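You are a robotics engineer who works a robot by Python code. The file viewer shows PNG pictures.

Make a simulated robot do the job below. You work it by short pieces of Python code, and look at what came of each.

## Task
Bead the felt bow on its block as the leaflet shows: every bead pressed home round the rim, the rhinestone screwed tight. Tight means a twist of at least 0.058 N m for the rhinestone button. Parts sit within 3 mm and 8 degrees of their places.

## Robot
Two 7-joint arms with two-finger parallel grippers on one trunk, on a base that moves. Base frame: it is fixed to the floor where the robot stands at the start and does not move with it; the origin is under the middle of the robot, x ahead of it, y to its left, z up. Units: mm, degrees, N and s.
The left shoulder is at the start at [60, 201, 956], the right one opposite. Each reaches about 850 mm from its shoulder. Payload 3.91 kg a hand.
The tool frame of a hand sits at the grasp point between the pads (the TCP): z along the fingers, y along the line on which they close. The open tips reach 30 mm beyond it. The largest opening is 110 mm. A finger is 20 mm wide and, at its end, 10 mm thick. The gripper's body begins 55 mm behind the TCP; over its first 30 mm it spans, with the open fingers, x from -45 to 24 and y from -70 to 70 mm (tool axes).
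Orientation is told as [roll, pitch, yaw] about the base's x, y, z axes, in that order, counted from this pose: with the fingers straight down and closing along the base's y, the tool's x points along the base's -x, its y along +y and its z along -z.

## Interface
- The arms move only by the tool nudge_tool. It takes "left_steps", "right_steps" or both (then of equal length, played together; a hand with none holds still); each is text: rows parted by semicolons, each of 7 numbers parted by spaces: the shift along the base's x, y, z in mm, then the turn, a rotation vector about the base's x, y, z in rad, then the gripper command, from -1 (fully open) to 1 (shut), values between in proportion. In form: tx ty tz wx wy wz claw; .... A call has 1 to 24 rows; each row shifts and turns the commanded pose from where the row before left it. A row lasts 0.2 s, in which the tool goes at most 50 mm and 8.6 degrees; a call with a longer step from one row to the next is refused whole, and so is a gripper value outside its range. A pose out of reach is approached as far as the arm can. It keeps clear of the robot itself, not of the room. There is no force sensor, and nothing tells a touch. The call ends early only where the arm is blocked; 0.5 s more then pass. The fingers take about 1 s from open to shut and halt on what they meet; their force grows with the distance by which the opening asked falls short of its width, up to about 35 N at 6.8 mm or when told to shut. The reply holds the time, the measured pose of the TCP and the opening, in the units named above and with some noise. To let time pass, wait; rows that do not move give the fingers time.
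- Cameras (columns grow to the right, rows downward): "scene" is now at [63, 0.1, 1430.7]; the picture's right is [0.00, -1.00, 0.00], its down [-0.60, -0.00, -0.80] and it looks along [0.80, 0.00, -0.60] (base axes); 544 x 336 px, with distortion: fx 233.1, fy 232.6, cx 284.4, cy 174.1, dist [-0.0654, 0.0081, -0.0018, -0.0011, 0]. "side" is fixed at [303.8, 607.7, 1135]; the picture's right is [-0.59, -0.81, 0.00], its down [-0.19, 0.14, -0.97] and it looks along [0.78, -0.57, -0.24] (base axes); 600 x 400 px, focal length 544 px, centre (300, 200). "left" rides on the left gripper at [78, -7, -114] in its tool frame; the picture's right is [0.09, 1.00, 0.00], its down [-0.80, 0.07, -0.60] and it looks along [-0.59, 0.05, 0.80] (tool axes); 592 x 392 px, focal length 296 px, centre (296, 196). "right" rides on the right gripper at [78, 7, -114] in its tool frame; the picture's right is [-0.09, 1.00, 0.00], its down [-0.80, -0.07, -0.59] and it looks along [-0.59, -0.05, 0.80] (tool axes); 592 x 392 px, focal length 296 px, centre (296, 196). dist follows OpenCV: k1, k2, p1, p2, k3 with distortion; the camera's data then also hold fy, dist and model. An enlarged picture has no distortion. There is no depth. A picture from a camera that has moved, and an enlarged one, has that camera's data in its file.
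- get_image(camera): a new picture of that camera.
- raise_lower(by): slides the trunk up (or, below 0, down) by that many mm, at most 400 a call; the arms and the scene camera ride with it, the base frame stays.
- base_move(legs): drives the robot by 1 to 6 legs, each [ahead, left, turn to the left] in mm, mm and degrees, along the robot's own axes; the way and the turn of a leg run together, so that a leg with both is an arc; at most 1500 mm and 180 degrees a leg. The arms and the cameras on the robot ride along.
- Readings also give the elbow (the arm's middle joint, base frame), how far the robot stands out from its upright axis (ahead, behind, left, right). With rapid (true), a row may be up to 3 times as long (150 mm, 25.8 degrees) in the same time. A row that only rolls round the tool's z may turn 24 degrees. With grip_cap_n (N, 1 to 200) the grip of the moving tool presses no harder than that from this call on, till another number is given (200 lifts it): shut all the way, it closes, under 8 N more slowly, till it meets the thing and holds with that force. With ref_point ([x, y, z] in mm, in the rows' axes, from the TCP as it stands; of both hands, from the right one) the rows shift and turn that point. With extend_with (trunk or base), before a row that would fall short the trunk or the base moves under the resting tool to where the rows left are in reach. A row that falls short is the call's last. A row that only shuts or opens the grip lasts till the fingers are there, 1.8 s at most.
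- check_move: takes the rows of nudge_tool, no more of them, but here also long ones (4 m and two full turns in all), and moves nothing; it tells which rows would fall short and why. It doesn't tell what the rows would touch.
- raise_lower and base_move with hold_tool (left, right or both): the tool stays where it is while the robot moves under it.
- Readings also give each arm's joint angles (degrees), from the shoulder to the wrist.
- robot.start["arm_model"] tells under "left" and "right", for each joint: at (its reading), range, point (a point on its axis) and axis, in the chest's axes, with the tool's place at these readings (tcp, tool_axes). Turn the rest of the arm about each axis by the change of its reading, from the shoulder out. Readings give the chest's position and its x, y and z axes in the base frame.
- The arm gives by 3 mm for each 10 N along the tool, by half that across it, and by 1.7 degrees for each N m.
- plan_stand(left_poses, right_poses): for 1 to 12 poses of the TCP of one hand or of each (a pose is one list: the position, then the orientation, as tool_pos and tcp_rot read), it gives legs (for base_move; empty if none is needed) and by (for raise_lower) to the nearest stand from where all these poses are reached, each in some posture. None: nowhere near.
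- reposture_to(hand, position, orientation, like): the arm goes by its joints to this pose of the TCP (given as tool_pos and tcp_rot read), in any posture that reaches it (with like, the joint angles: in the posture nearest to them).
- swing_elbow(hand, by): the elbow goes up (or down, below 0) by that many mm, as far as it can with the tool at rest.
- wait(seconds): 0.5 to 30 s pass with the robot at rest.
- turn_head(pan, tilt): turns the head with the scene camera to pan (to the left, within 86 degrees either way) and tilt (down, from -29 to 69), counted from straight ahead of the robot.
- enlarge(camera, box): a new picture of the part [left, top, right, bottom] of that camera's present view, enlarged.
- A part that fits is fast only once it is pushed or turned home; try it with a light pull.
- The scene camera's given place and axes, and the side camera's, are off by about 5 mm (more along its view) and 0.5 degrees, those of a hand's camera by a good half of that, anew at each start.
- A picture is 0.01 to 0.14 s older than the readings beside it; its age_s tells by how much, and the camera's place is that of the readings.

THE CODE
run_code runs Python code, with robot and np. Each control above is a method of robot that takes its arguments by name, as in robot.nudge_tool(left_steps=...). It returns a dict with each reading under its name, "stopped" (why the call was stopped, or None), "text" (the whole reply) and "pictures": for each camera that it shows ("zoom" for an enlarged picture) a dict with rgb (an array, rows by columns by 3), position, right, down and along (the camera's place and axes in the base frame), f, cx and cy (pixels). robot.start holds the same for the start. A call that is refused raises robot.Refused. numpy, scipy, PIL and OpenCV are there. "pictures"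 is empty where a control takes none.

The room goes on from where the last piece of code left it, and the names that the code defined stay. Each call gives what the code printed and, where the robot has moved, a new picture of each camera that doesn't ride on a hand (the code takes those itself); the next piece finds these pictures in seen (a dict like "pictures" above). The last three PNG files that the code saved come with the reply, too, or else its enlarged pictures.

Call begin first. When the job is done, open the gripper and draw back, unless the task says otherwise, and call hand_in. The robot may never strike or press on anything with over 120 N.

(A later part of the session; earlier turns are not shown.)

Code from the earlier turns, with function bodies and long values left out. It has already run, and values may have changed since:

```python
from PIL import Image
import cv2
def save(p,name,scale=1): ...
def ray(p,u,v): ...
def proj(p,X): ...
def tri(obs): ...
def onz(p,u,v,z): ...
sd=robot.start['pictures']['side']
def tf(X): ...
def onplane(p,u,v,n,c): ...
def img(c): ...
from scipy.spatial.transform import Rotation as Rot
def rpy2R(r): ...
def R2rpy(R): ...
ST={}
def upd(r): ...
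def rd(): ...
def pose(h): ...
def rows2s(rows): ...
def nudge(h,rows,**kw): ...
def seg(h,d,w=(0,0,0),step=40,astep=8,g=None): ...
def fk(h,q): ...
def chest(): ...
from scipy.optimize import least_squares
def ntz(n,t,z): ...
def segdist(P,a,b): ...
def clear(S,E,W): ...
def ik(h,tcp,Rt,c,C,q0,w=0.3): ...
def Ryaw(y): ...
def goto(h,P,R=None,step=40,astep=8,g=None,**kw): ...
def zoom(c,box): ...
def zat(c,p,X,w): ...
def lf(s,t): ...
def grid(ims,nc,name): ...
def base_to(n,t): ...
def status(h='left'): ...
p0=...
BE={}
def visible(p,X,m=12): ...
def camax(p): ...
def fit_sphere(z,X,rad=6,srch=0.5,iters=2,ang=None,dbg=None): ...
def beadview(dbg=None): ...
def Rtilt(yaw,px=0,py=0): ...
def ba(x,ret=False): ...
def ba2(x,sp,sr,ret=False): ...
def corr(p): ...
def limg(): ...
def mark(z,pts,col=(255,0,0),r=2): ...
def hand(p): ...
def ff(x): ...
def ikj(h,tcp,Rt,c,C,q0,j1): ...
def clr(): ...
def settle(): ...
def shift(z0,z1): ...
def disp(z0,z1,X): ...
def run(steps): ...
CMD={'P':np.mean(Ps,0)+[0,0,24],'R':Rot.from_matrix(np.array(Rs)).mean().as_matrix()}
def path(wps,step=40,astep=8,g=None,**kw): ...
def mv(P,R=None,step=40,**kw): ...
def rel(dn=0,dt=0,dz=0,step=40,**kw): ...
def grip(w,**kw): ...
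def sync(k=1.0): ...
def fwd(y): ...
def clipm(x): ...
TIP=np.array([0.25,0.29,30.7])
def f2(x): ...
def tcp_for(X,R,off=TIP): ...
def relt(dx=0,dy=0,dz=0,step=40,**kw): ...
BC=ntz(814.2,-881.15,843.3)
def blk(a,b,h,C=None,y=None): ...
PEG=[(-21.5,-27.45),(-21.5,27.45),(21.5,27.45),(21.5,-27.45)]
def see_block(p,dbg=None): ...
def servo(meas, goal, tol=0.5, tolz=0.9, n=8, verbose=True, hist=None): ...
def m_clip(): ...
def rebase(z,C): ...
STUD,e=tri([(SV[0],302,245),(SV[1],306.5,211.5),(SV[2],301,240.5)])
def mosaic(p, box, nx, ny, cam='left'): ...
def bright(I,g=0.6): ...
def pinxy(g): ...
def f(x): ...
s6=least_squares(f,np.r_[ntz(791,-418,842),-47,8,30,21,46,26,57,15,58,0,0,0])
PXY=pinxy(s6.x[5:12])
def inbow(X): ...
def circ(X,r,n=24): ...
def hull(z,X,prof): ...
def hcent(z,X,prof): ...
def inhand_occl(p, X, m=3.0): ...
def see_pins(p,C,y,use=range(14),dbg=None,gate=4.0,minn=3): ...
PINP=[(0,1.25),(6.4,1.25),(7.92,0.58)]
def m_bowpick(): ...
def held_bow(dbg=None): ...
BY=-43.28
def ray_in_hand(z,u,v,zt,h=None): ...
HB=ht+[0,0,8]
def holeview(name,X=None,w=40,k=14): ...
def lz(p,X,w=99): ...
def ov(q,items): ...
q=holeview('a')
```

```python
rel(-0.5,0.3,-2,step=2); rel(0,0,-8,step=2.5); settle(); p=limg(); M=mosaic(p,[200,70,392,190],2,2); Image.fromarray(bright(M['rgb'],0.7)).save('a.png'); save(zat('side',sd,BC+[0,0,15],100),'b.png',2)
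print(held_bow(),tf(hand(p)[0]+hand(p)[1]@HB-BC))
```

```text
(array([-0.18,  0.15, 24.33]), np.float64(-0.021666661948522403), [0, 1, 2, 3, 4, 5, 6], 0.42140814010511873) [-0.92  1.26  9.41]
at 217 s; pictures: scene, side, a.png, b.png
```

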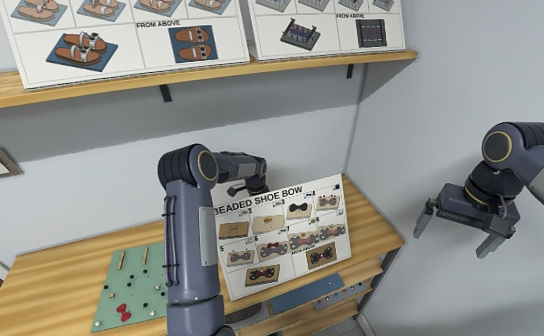

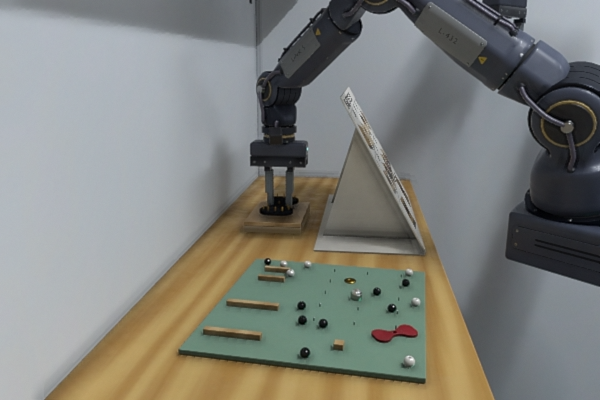

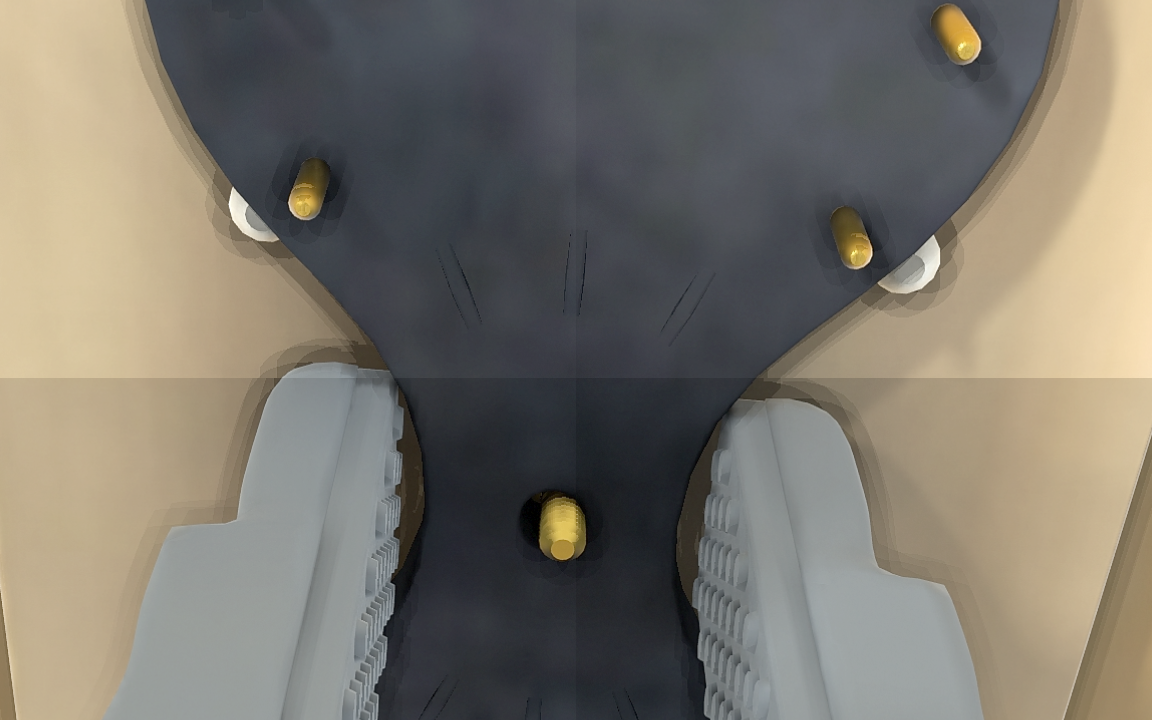

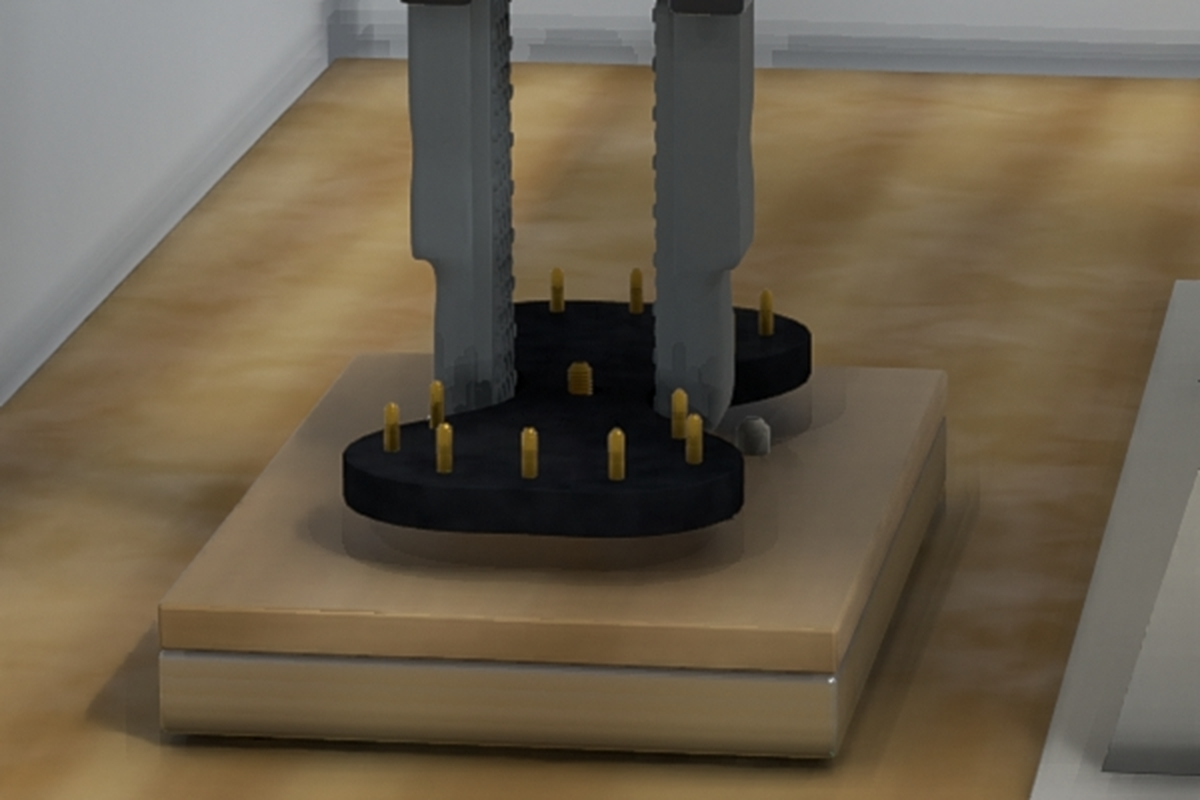

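```python
rel(0.8,0,-1,step=2); rel(0,0,-5,step=2); settle(); print(held_bow())
rel(0,0,-3.5,step=2); settle(); p=limg(); M=mosaic(p,[200,70,392,190],2,2); Image.fromarray(bright(M['rgb'],0.7)).save('a.png'); save(zat('side',sd,BC+[0,0,15],100),'b.png',2)
print(held_bow(),tf(hand(p)[0]+hand(p)[1]@HB-BC))
```

```text
(array([-0.18,  0.13, 24.33]), np.float64(-0.020914954502480043), [0, 1, 2, 3, 4, 5, 6], 0.3855510601998932)
(array([-0.19,  0.18, 24.26]), np.float64(0.01780983221387089), [0, 1, 2, 3, 4, 5, 6], 0.4752155774832159) [0.61 0.26 0.83]
at 220 s; pictures: scene, side, a.png, b.png
```

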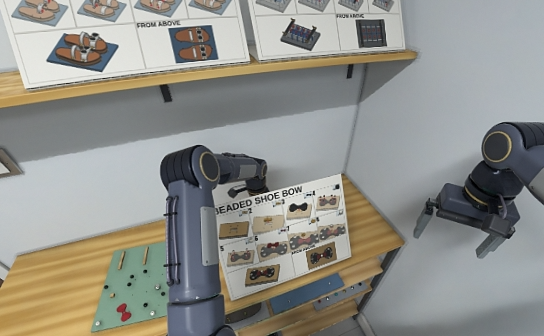

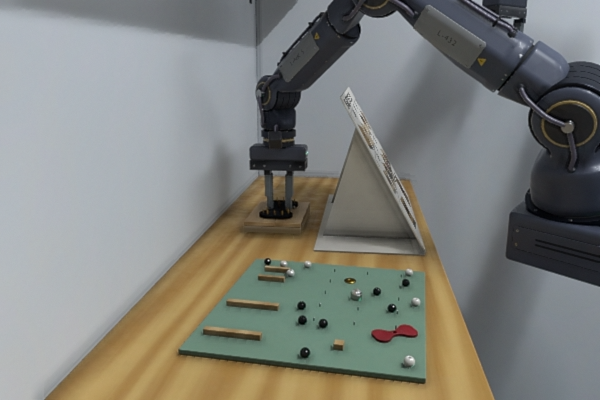

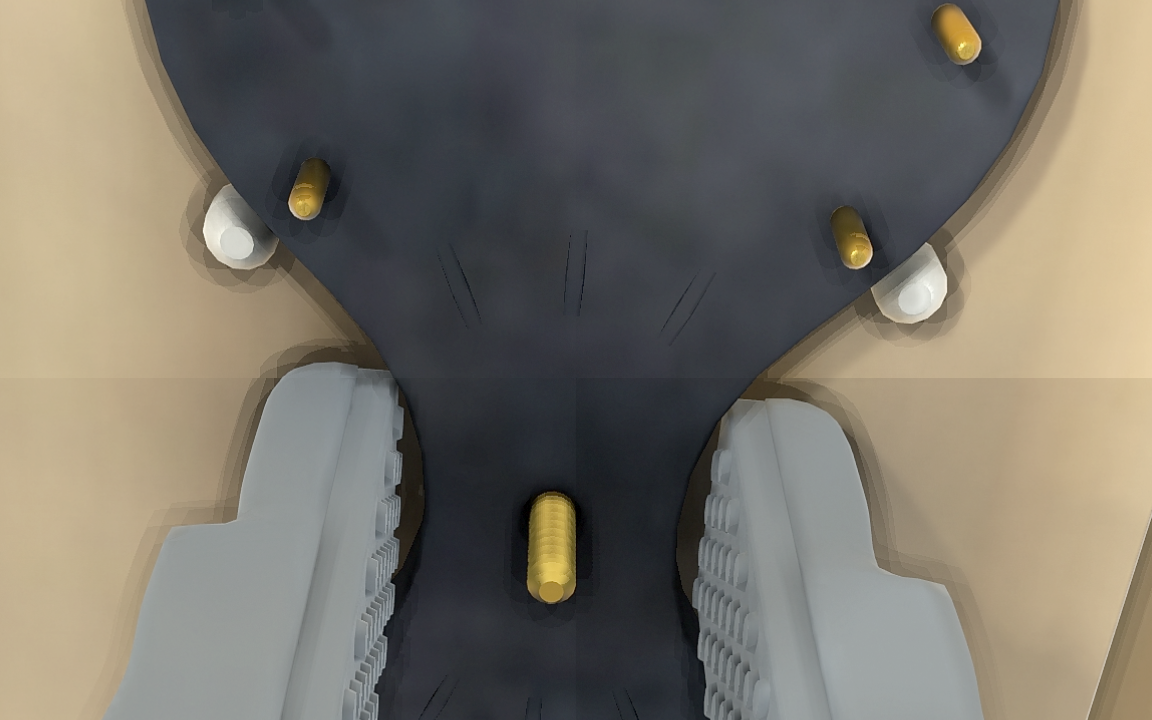

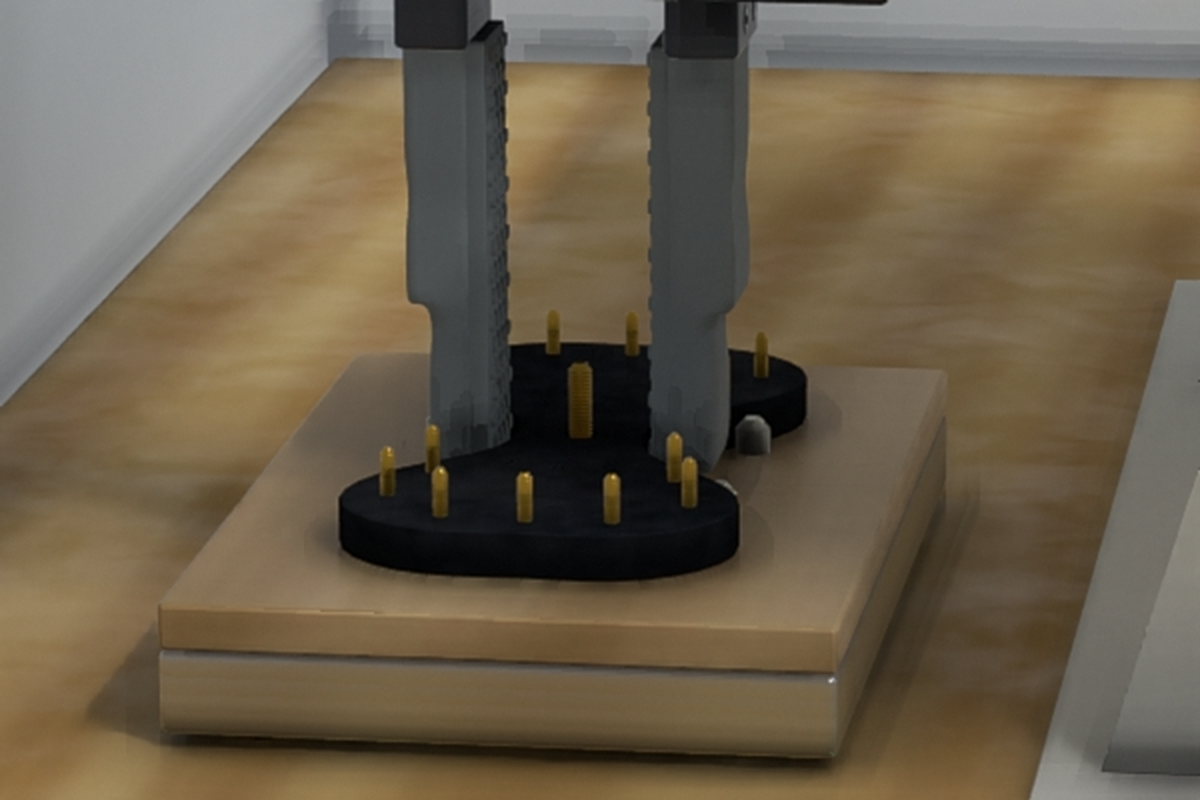

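```python
rel(0,0,-2,step=2); settle(); print(held_bow()); rel(0,0,1.5,step=2); grip(38); rel(dz=30,step=10); grip(90); rel(0,12,0); settle()
p=sync(0.7); BO=BC+[0,0,8]; dbg=[]; o=see_pins(p,BO,BY,dbg=dbg); print(tf(o[0]),o[1:]); grid(dbg,7,'c.png')
M=mosaic(p,[190,10,410,225],2,2); save(M,'a.png'); save(zat('side',sd,BC+[0,0,15],100),'b.png',2); print([proj(M,blk(a,b,5.8,o[0]-[0,0,8],o[1])) for a,b in PEG])
```

```text
(array([-0.19,  0.18, 24.28]), np.float64(0.03237901307041113), [0, 1, 2, 3, 4, 5, 6], 0.5108646191160314)
[ 815.3  -880.    853.27] (np.float64(-43.63618827099747), [0, 1, 2, 3, 4, 5, 6, 7, 8, 12, 13], 0.5163303352420512)
[array([334.46, 634.79]), array([905.07, 683.02]), array([ 834.94, 1047.45]), array([ 338.51, 1011.76])]
at 226 s; pictures: scene, side, c.png, a.png, b.png
```

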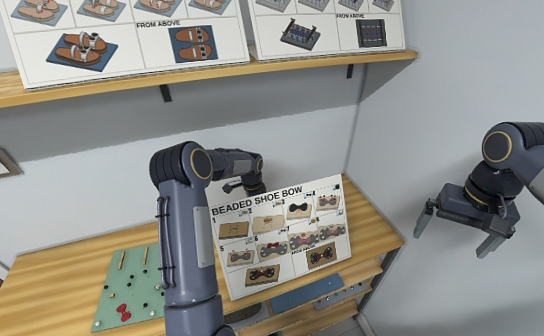

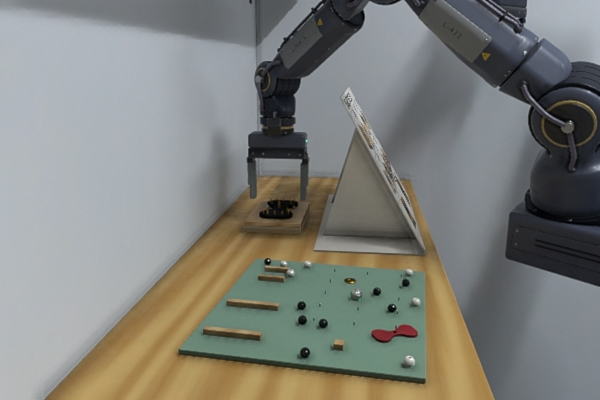

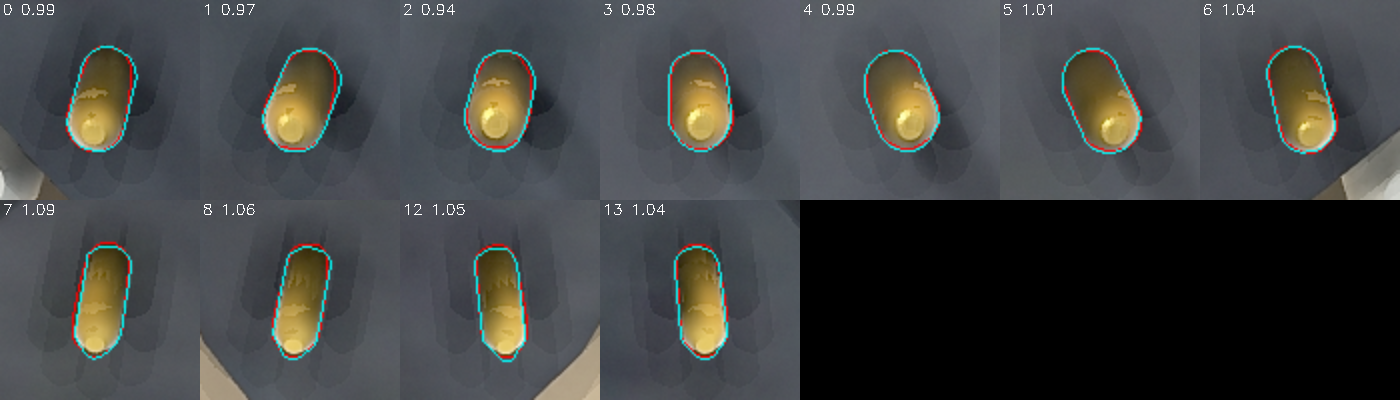

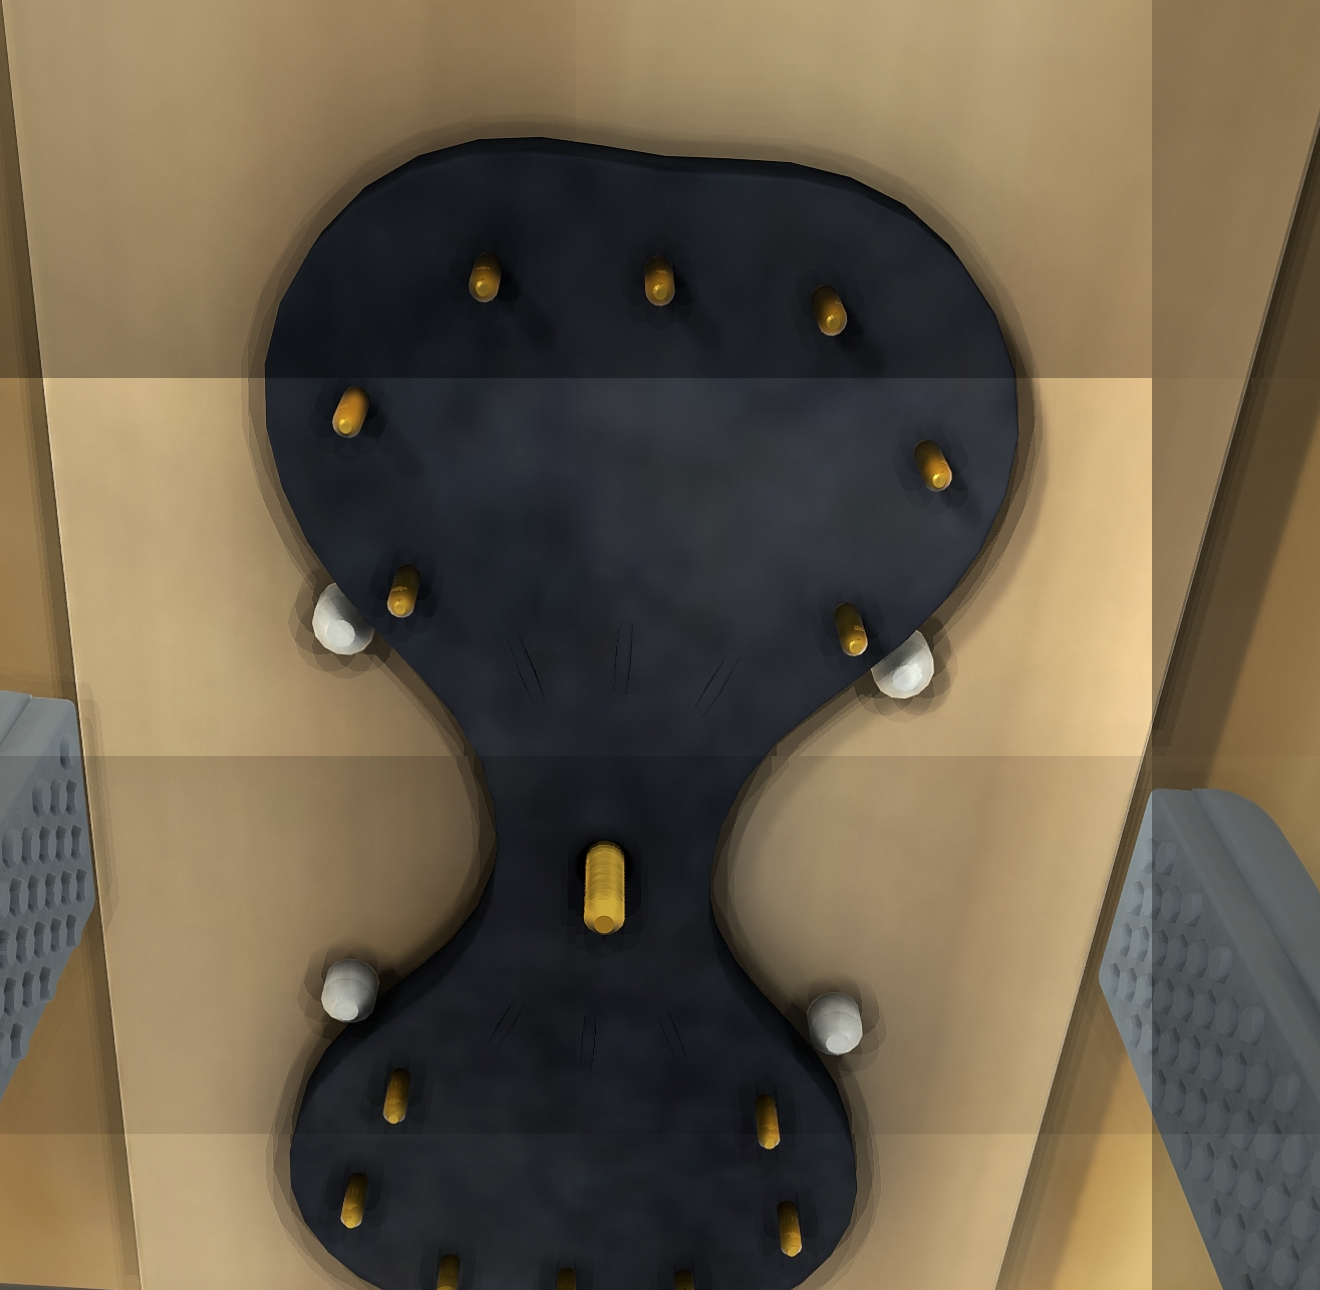

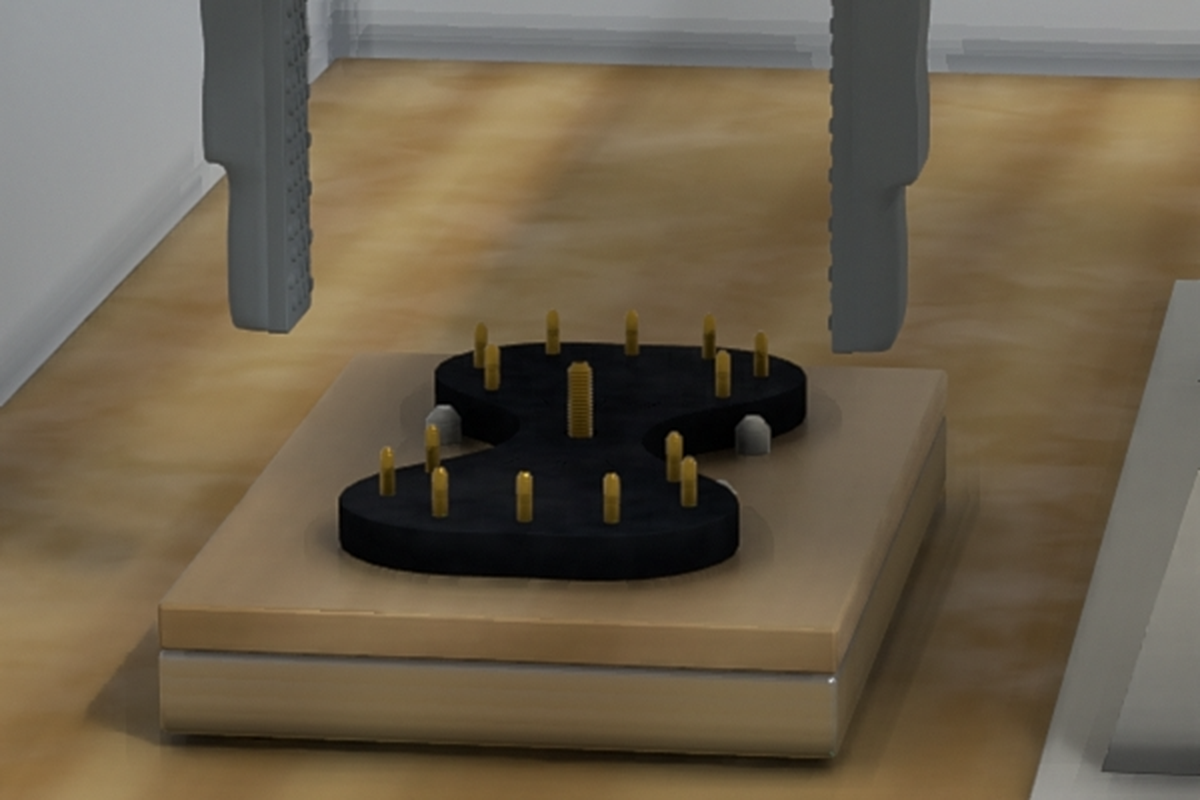

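```python
def see_pins_raw(p,C,y):
    # like see_pins, but hands back the observations
    out=[]
    dbg=[]; global _OBS
    return out
import inspect
BO=o[0].copy(); YO=o[1]
PV=[]
def pin_obs(p,C,y,use=range(14),gate=4.0):
    obs=[]; zs=[]
    for k in use:
        X=blk(*PXY[k],0,C,y)
        if inhand_occl(p,X,2) or inhand_occl(p,X+[0,0,8],2): continue
        z=None
        for zz in zs:
            u,v=proj(zz,X+[0,0,4])
            if 70<u<522 and 70<v<322: z=zz
        if z is None: z=lz(p,X+[0,0,4]); zs.append(z)
        I=cv2.GaussianBlur(z['rgb'],(0,0),0.8).astype(float); m=((I[...,1]-I[...,2]>2)&(I[...,1]>1.06*I[...,2])).astype('uint8')
        m=cv2.morphologyEx(m,cv2.MORPH_OPEN,np.ones((3,3))); m=cv2.morphologyEx(m,cv2.MORPH_CLOSE,np.ones((5,5)))
        n,lab,st,ce=cv2.connectedComponentsWithStats(m); uv,ar=hcent(z,X,PINP); pm=z['f']/((X-z['position'])@z['along'])
        c=[(np.linalg.norm(ce[i]-uv),i) for i in range(1,n) if 0.6<st[i,4]/ar<1.4]
        if not c or min(c)[0]>gate*pm: continue
        i=min(c)[1]; hl=cv2.convexHull(np.argwhere(lab==i)[:,::-1].astype('float32')+0.5); mo=cv2.moments(hl); cen=np.array([mo['m10'],mo['m01']])/mo['m00']
        if not 0.85<mo['m00']/ar<1.2: continue
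        obs.append((z,k,cen-(uv-proj(z,X+[0,0,3.8])),mo['m00']/ar))
    return obs
for n,t,z_,y in [(815,-835,900,0),(815,-920,900,0),(840,-900,960,0),(800,-850,975,0),(790,-890,905,0),(845,-860,905,0),(815,-880,905,40),(815,-880,905,-40),(815,-870,935,0),(815,-930,950,0),(815,-800,930,0)]:
    mv(ntz(n,t,z_),Ryaw(YO+y)); settle(); p=sync(0.5); ob=pin_obs(p,BO,YO); PV.append((p,ob,pose('left'))); print(len(ob),clr(),ST['left_joint angles'])
Image.new('RGB',(8,8)).save('a.png')
```

```text
6 {'leaf': 58, 'shelf': 92, 'wall': 91} [23.7, 40.7, 2.5, 78.8, -24.6, 54.9, -53.5]
7 {'leaf': 51, 'shelf': 100, 'wall': 91} [16.3, 49.3, 4.4, 67.8, -26.2, 60.4, -45.9]
9 {'leaf': 94, 'shelf': 88, 'wall': 65} [17.6, 45.7, 5.3, 61.4, -24.6, 69.5, -51.0]
13 {'leaf': 97, 'shelf': 75, 'wall': 103} [20.4, 34.4, 5.0, 77.6, -24.3, 64.1, -51.4]
10 {'leaf': 47, 'shelf': 95, 'wall': 115} [17.8, 42.7, 3.6, 78.6, -26.3, 55.9, -45.8]
9 {'leaf': 68, 'shelf': 95, 'wall': 58} [23.1, 46.7, 4.3, 66.9, -24.8, 61.2, -54.3]
11 {'leaf': 57, 'shelf': 98, 'wall': 91} [14.8, 44.4, -4.8, 73.8, -18.6, 56.8, -13.6]
11 {'leaf': 58, 'shelf': 92, 'wall': 90} [24.4, 44.8, 11.6, 73.6, -31.6, 60.0, -85.8]
13 {'leaf': 76, 'shelf': 89, 'wall': 92} [19.4, 40.8, 3.7, 74.0, -24.6, 61.5, -50.6]
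7 {'leaf': 82, 'shelf': 93, 'wall': 89} [13.6, 46.4, 4.1, 64.0, -24.5, 67.6, -46.9]
5 {'leaf': 75, 'shelf': 86, 'wall': 90} [28.1, 35.6, 5.0, 80.9, -25.2, 57.6, -56.9]
at 244 s; pictures: scene, side, a.png
```

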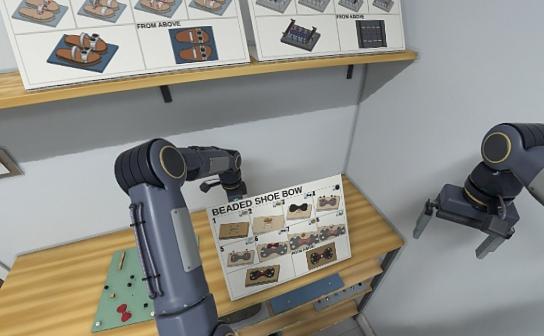

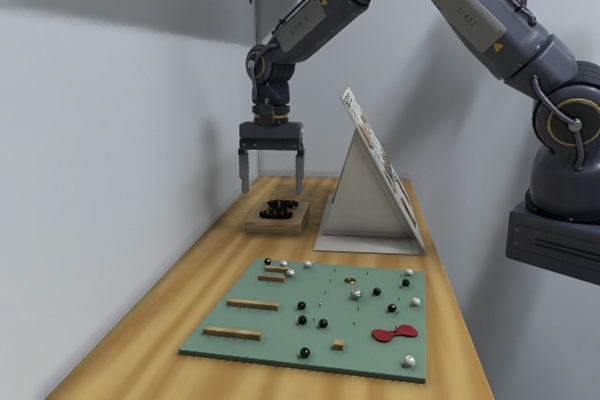

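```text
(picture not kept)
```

```python
G0=s6.x[5:12].copy()
def f(x,ret=False):
    C=x[:3]; y=x[3]; xy=pinxy(x[4:11]); dR=Rot.from_rotvec(np.radians(x[11:14])).as_matrix(); res=[]; pri=[]
    for i,(p,ob,tp) in enumerate(PV):
        v=x[14+6*i:20+6*i]; Rv=Rot.from_rotvec(np.radians(v[3:])).as_matrix(); A=camax(p); o=p['position']
        for z,k,cen,ar in ob:
            X=blk(*xy[k],3.8,C,y); Xp=o+A@dR@A.T@Rv@(X-o-v[:3]); res+=list((proj(z,Xp)-cen)/0.5)
        Ph,Rh=hand(p); dtool=tp[0]-Ph
        pri+=list((v[:3]-0.5*dtool)/0.6)+list(v[3:]/0.08)
    pri+=list(x[11:14]/0.15)
    return np.array(res)*0.5 if ret else np.r_[res,pri]
s7=least_squares(f,np.r_[BO,YO,G0,np.zeros(3+6*len(PV))],loss='soft_l1',x_scale='jac')
cov=np.linalg.inv(s7.jac.T@s7.jac)
print(tf(s7.x[:3]),s7.x[3],s7.x[4:11],np.round(s7.x[4:11]/G0,4).tolist(),np.sqrt(np.diag(cov))[:14],s7.x[11:14],np.std(f(s7.x,True)))
for i,(p,ob,tp) in enumerate(PV): print(tf(s7.x[14+6*i:17+6*i]),s7.x[17+6*i:20+6*i],tf(tp[0]-hand(p)[0]))
```

```text
[ 814.98 -880.79  852.6 ] -43.57551542587385 [28.45 20.53 43.77 25.22 55.48 14.2  56.48] [1.002, 1.0068, 1.0028, 1.0054, 1.0037, 1.0042, 1.0027] [0.4  0.38 0.9  0.15 0.14 0.1  0.21 0.12 0.27 0.07 0.27 0.05 0.1  0.12] [ 0.01  0.02 -0.08] 0.17414381574000068
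[0.48 1.13 0.48] [-0.02  0.02  0.03] [ 0.07  2.18 -0.41]
[ 0.2   1.07 -1.81] [ 0.01 -0.01 -0.  ] [ 0.18  1.95 -2.15]
[ 0.76  0.04 -0.18] [-0.01  0.04  0.01] [0.79 0.34 0.32]
[-0.75 -0.45 -1.88] [ 0.02 -0.03  0.01] [-0.75 -0.18 -2.23]
[-0.3   1.09 -0.2 ] [-0.04 -0.07  0.02] [0.11 1.44 0.32]
[-0.92 -0.04  1.75] [ 0.05 -0.01  0.12] [-0.02  0.99  0.9 ]
[-0.14  0.56  0.03] [ 0.01 -0.02 -0.08] [-0.11  2.14 -0.51]
[0.3  0.23 0.11] [ 0.03  0.06 -0.03] [-0.42  0.56 -0.36]
[-0.86  0.25  0.57] [ 0.04  0.01 -0.05] [-0.7  -0.1   1.19]
[1.29 0.55 0.22] [-0.01  0.02 -0.01] [1.35 0.77 0.62]
[-0.83  1.62  0.23] [-0.02 -0.01  0.03] [-1.01  2.26  0.19]
at 244 s; pictures: none, as the robot has not moved
```

```python
PXY=pinxy(s7.x[4:11]*1.001); BO=s7.x[:3].copy(); YO=s7.x[3]
p0c=corr(p0)
pg=[(0,0,520,101),(1,0,591,115),(2,0,660,129),(3,0,727,146),(0,1,512,185),(3,1,702,222),(4,1,762,234),(0,2,505,257),(1,2,564,269),(2,2,623,279),(3,2,681,290),(4,2,737,299)]
X=np.array([onz(p0c,u/2,v/2,829) for i,j,u,v in pg]); A=np.array([[1,i,j] for i,j,u,v in pg],float); co=np.linalg.lstsq(A,X,rcond=None)[0]; print(np.abs(A@co-X).max(),[tf(c) for c in co])
MPEG=[np.array([1,i,j])@co for i in range(5) for j in range(3)]
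def line(a,b,n=20): return [a+(b-a)*s for s in np.linspace(0,1,n)]
OB={}
OB['pegs']=(MPEG,1.0)
OB['rail1']=(line(onz(p0c,519/2,348/2,834),onz(p0c,515/2,388/2,834)),3.5)
OB['rail2']=(line(onz(p0c,568/2,355/2,834),onz(p0c,563/2,395/2,834)),3.5)
OB['rail3']=(line(ntz(755,-459,830),ntz(825,-467,830)),5); OB['rail4']=(line(ntz(762,-371,830),ntz(833,-379,830)),5)
OB['cube']=([onz(p0c,842/2,266/2,832)],8); OB['rhine']=([onz(p0c,651/2,224/2,835)],9); OB['washer']=([onz(p0c,558/2,227/2,828)],8)
OB['red']=(line(onz(p0c,811/2,135/2,828),onz(p0c,820/2,190/2,828)),14)
for k,v in OB.items(): print(k,tf(v[0][0]),tf(v[0][-1]))
LEFT=set(BE)
def room(k,yaw,w=20,dx=0):
    f=fwd(yaw); l=np.array([-f[1],f[0],0]); best=99
    for pts,r in list(OB.values())+[([BE[j]],6) for j in LEFT if j!=k]:
        d=np.array(pts)-BE[k]; x=np.abs(d@f+dx); y=np.abs(d@l)
        best=min(best,(np.hypot(np.maximum(x-10,0),np.maximum(y-(w/2+11),0))-r).min())
    return best
ys=list(range(-90,91,15)); print('  ',ys)
for k in sorted(BE): print(k,[int(round(min(room(k,y),20))) for y in ys])
```

```text
1.2019786702382476 [array([ 587.91, -586.21,  829.  ]), array([ 4.22, 41.79, -0.  ]), array([49.62, -4.77,  0.  ])]
pegs [ 587.91 -586.21  829.  ] [ 704.04 -428.61  829.  ]
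rail1 [ 756.45 -583.5   834.  ] [ 793.93 -585.86  834.  ]
rail2 [ 759.26 -546.52  834.  ] [ 797.28 -547.83  834.  ]
rail3 [ 755. -459.  830.] [ 825. -467.  830.]
rail4 [ 762. -371.  830.] [ 833. -379.  830.]
cube [ 670.51 -364.17  832.  ] [ 670.51 -364.17  832.  ]
rhine [ 652.29 -499.76  835.  ] [ 652.29 -499.76  835.  ]
washer [ 662.67 -560.13  828.  ] [ 662.67 -560.13  828.  ]
red [ 590.68 -410.42  828.  ] [ 622.53 -394.27  828.  ]
   [-90, -75, -60, -45, -30, -15, 0, 15, 30, 45, 60, 75, 90]
b0 [1, 1, 0, -1, -1, -1, -1, -1, -1, -1, -1, 1, 1]
b1 [-1, -1, -1, -1, -1, -1, -1, -1, -1, -1, -1, -1, -1]
b2 [8, 8, 4, -1, 0, 1, 0, 0, 2, 7, 11, 9, 8]
b3 [-1, -2, -1, -1, -3, 1, 6, 8, 5, 2, -1, -1, -1]
b4 [-1, -2, -1, -1, -3, -1, -1, -1, -1, 2, 4, 4, -1]
b5 [9, 4, 4, 1, 3, 4, 2, 3, 8, 12, 13, 12, 9]
b6 [-1, 1, 1, 0, 0, 5, 9, 4, 3, 5, 5, 3, -1]
b7 [20, 20, 15, 11, 11, 13, 12, 11, 13, 17, 20, 20, 20]
w0 [2, 1, -1, -1, -1, -1, -1, -1, -1, 1, 2, 3, 2]
w1 [3, 4, 2, 3, 8, 11, 11, 9, 11, 10, 6, 1, 3]
w2 [20, 20, 20, 20, 20, 20, 20, 20, 20, 20, 20, 20, 20]
w3 [13, 9, 8, 10, 10, 8, 10, 11, 10, 13, 17, 18, 13]
w4 [-3, -1, 1, 0, 0, -1, -4, -4, -4, -3, -4, -4, -3]
w5 [-4, -4, -4, 0, 1, 1, -2, -2, -4, -4, -4, -4, -4]
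at 244 s; pictures: none, as the robot has not moved
```

```python
def to_mat(P,R):
    wp=[]
    if tf(CMD['P'])[1]<-680: wp+=[(np.r_[CMD['P'][:2],max(935,CMD['P'][2])],),(ntz(815,-700,940),Ryaw(-20)),(ntz(790,-600,940),)]
    else: wp+=[(np.r_[CMD['P'][:2],max(905,CMD['P'][2])],)]
    path(wp+[(np.r_[P[:2],max(P[2],905)],R)]); sync(); mv(P,step=20); settle(); return sync(0.6)
def bead_dir(p,X,dbg=None,ang=None,srch=0.5):
    z=lz(p,X); f=fit_sphere(z,X,6.0,dbg=dbg,ang=ang,srch=srch,iters=3); return z,f
R=Ryaw(45); grip(20); k='b7'
p=to_mat(tcp_for(BE[k]+[0,0,14],R),R); status()
dbg=[]; z,f_=bead_dir(p,BE[k],dbg); d,al,q=f_; o=p['position']; L=(BE[k][2]-o[2])/d[2]; print('r if z known',L*np.sin(al),q,tf(o+L*d-BE[k])); save(z,'a.png',2); grid(dbg,1,'b.png')
```

```text
left ntz [ 704.55 -343.45  878.  ] rpy [-0.1, 0.1, 45.0] w 20.6 q [75.7, 28.5, -15.0, 86.9, 8.9, 45.6, -49.2] elb [ 552.55 -505.64 1301.74] {'leaf': 223, 'shelf': 138, 'wall': 200}
r if z known 5.7636258269163045 0.8833333333333333 [-0.68 -0.19  0.  ]
at 253 s; pictures: scene, side, a.png, b.png
```

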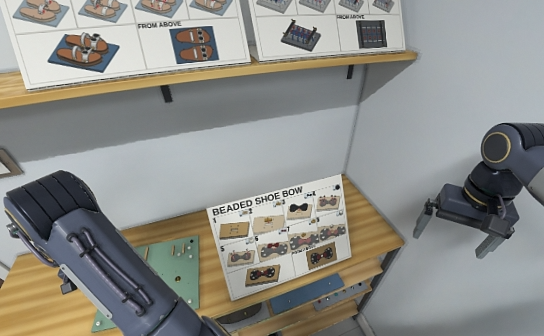

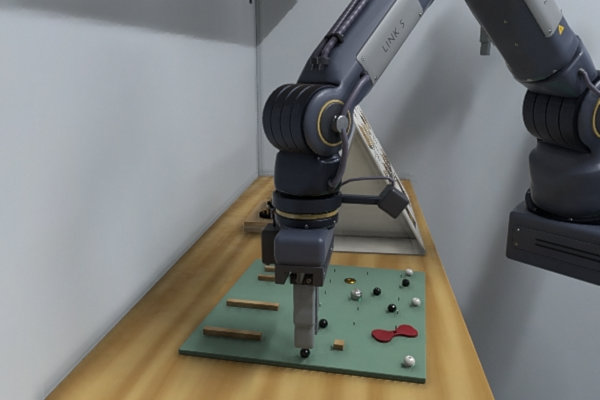

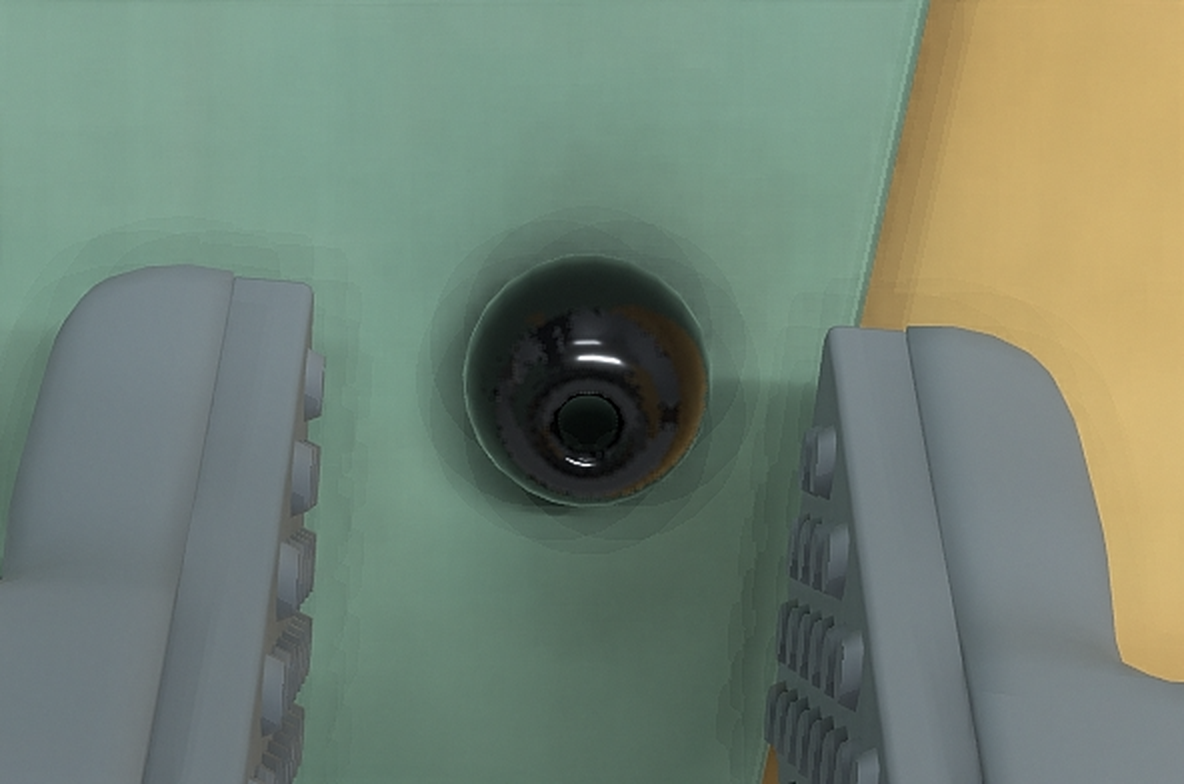

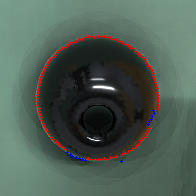

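```python
ZB=832.1
class BeadMeas:
    # place of the hand's hold point relative to a bead on the mat; height filtered over the readings
    def __init__(s,k,hold): s.k=k; s.hold=np.array(hold,float); s.dz=[]; s.log=[]
    def __call__(s):
        p=limg(); Ph,Rh=hand(p); z,f_=bead_dir(p,BE[s.k]); d,al,q=f_
        if q<0.55: raise RuntimeError('bad bead fit %.2f'%q)
        zt=0.3*Ph[2]+0.7*pose('left')[0][2]; s.dz.append(zt-CMD['P'][2]); zh=0.55*zt+0.45*(CMD['P'][2]+np.mean(s.dz))
        o=p['position']; L=(ZB+(Ph[2]-zh)-o[2])/d[2]; X=o+L*d; s.X=X; s.z=z; s.inhand=Rh.T@(X-Ph); s.log.append((round(L*np.sin(al),2),round(q,2)))
        return Ph+Rh@s.hold-X
def servo2(meas,goal,tolx,toly,tolz,n=8,hist=None,verbose=True):
    hist=[] if hist is None else hist; goal=np.array(goal,float); out=[]
    for i in range(n):
        e=meas(); hist.append(e-CMD['P']); d=e-goal; dl=CMD['R'].T@d; out.append(np.round([dl[0],dl[1],d[2]],2).tolist())
        ok=abs(dl[0])<tolx and abs(dl[1])<toly and abs(d[2])<tolz
        if ok or i==n-1: break
        w=0.7**np.arange(len(hist))[::-1]; b=(np.array(hist)*w[:,None]).sum(0)/w.sum(); tgt=goal-b
        if np.linalg.norm(tgt-CMD['P'])<0.6: tgt=tgt-0.5*d
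        mv(tgt,step=5); settle()
    if verbose: print('  servo',out,'' if ok else 'NOT CONVERGED')
    return e,hist,ok
bm=BeadMeas(k,TIP-[0,0,3.0])
e,h,ok=servo2(bm,[0,0,7],1.2,1.0,1.5); e,h,ok=servo2(bm,[0,0,0],1.0,0.35,0.6,hist=h); print(bm.log,bm.inhand)
z0=bm.z; s0=zat('side',sd,BE[k]+[0,0,8],100)
grip(0,grip_cap_n=15); print(ST['left_width']); p=limg(); Ph,Rh=hand(p); z1=lz(p,Ph+Rh@bm.inhand)
rel(dz=6,step=4); rel(dz=30,step=15); settle(); p=limg(); Ph,Rh=hand(p); z2=lz(p,Ph+Rh@bm.inhand); s1=zat('side',sd,Ph-[0,0,25],100)
grid([z0['rgb'],z1['rgb'],s0['rgb'],s1['rgb']],2,'a.png'); Image.fromarray(bright(z2['rgb'],0.7)).resize((1184,784),Image.LANCZOS).save('b.png')
```

```text
servo [[1.13, -1.67, 10.85], [0.06, 1.63, 1.22], [-0.53, 0.52, 0.2]] 
  servo [[-0.53, 0.51, 7.22], [-0.72, 0.58, 0.07], [0.42, 0.45, 0.3], [-0.4, -0.36, 0.37], [0.66, -0.5, 0.44], [0.41, -0.05, 0.36]] 
[(np.float64(5.79), np.float64(0.88)), (np.float64(5.86), np.float64(0.92)), (np.float64(5.84), np.float64(0.95)), (np.float64(5.83), np.float64(0.93)), (np.float64(5.88), np.float64(0.78)), (np.float64(5.89), np.float64(0.81)), (np.float64(5.9), np.float64(0.81)), (np.float64(5.9), np.float64(0.77)), (np.float64(5.9), np.float64(0.81))] [-0.16  0.34 28.06]
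10.6
at 264 s; pictures: scene, side, a.png, b.png
```

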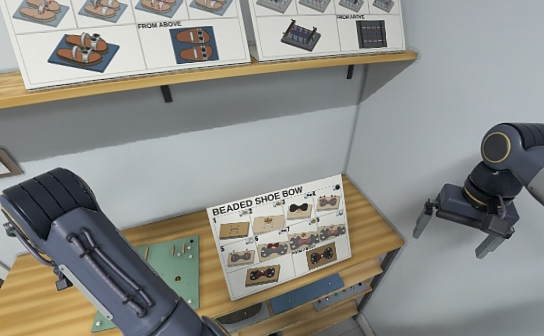

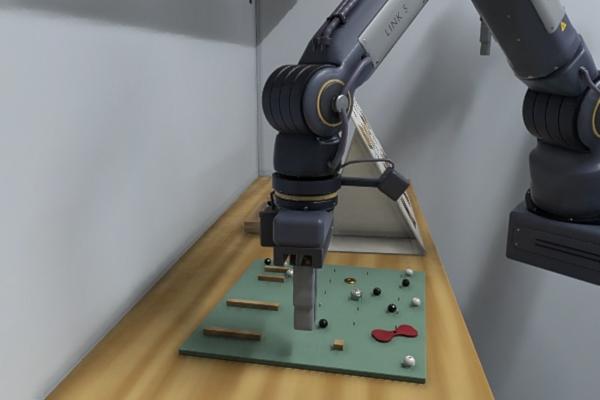

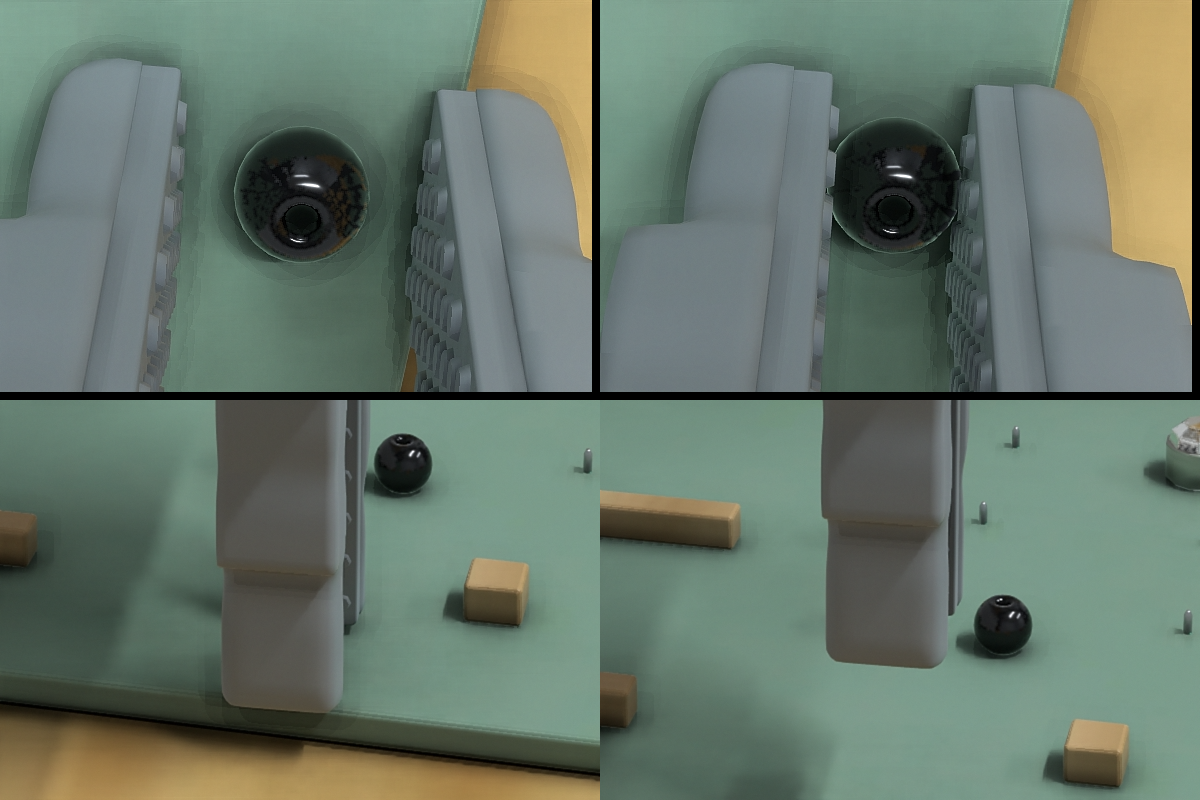

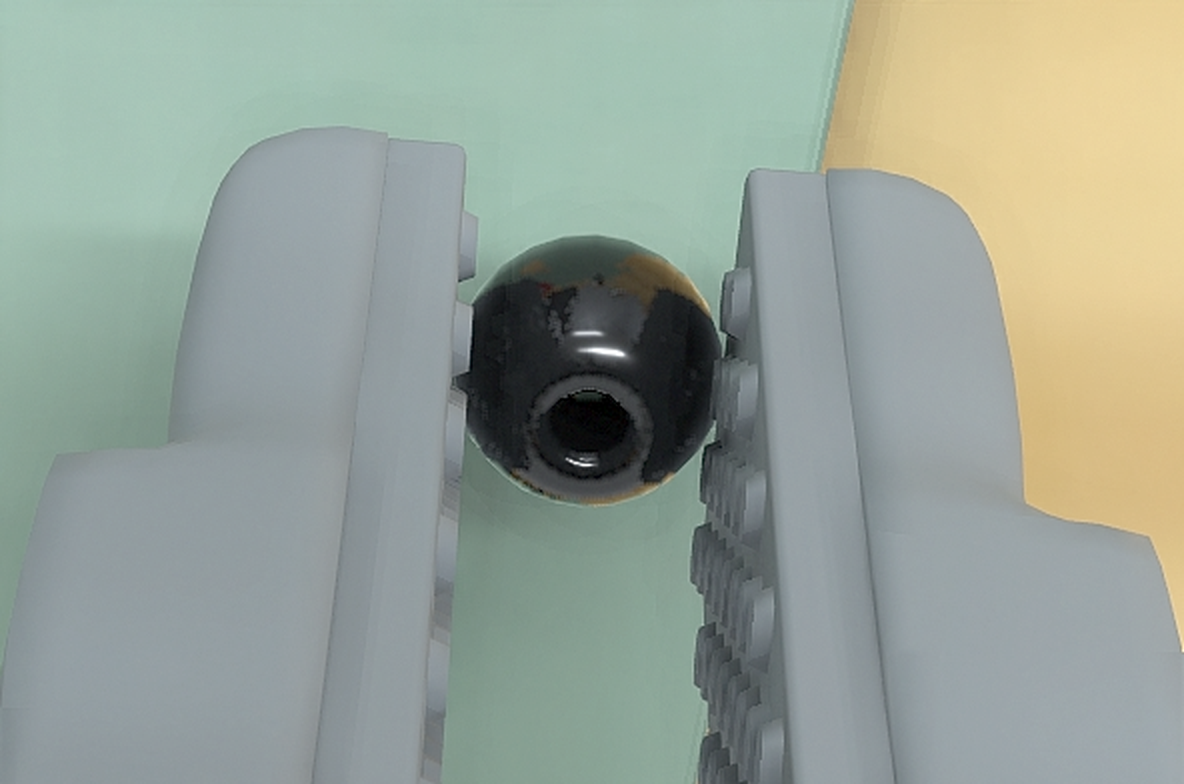

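```python
ARCS=np.r_[np.arange(42,150,2.),np.arange(222,330,2.)]
def held_bead(guess,dbg=None):
    p=limg(); Ph,Rh=hand(p); X=Ph+Rh@guess; z,f_=bead_dir(p,X,dbg,ang=ARCS,srch=0.3); d,al,q=f_
    o=Rh.T@(p['position']-Ph); d=Rh.T@d; L=(guess[2]-o[2])/d[2]
    return o+L*d,L*np.sin(al),q,z
mv(ntz(770,-400,905),Ryaw(YO+6)); settle(); dbg=[]; hbd=held_bead(bm.inhand,dbg); print(hbd[:3])
p=limg(); Ph,Rh=hand(p); s1=zat('side',sd,Ph-[0,0,28],100); 
Image.fromarray(bright(s1['rgb'][100:300,150:450],0.7)).resize((1200,800),Image.LANCZOS).save('a.png'); grid(dbg,1,'b.png')
print(s1['f']/((Ph-s1['position'])@s1['along'])*4,(Ph-[0,0,28]-s1['position'])/np.linalg.norm(Ph-[0,0,28]-s1['position']))
print([(proj(s1,Ph+Rh@v)-[150,100])*4 for v in [hbd[0],TIP+[9.5,5.3,0],TIP+[9.5,-5.3,0]]])
```

```text
(array([ 0.75,  0.23, 28.06]), np.float64(5.906618839847838), np.float64(0.9907407407407407))
20.43638816513981 [ 0.78 -0.48 -0.39]
[array([599.72, 402.2 ]), array([473.52, 526.09]), array([690.44, 528.08])]
at 267 s; pictures: scene, side, a.png, b.png
```

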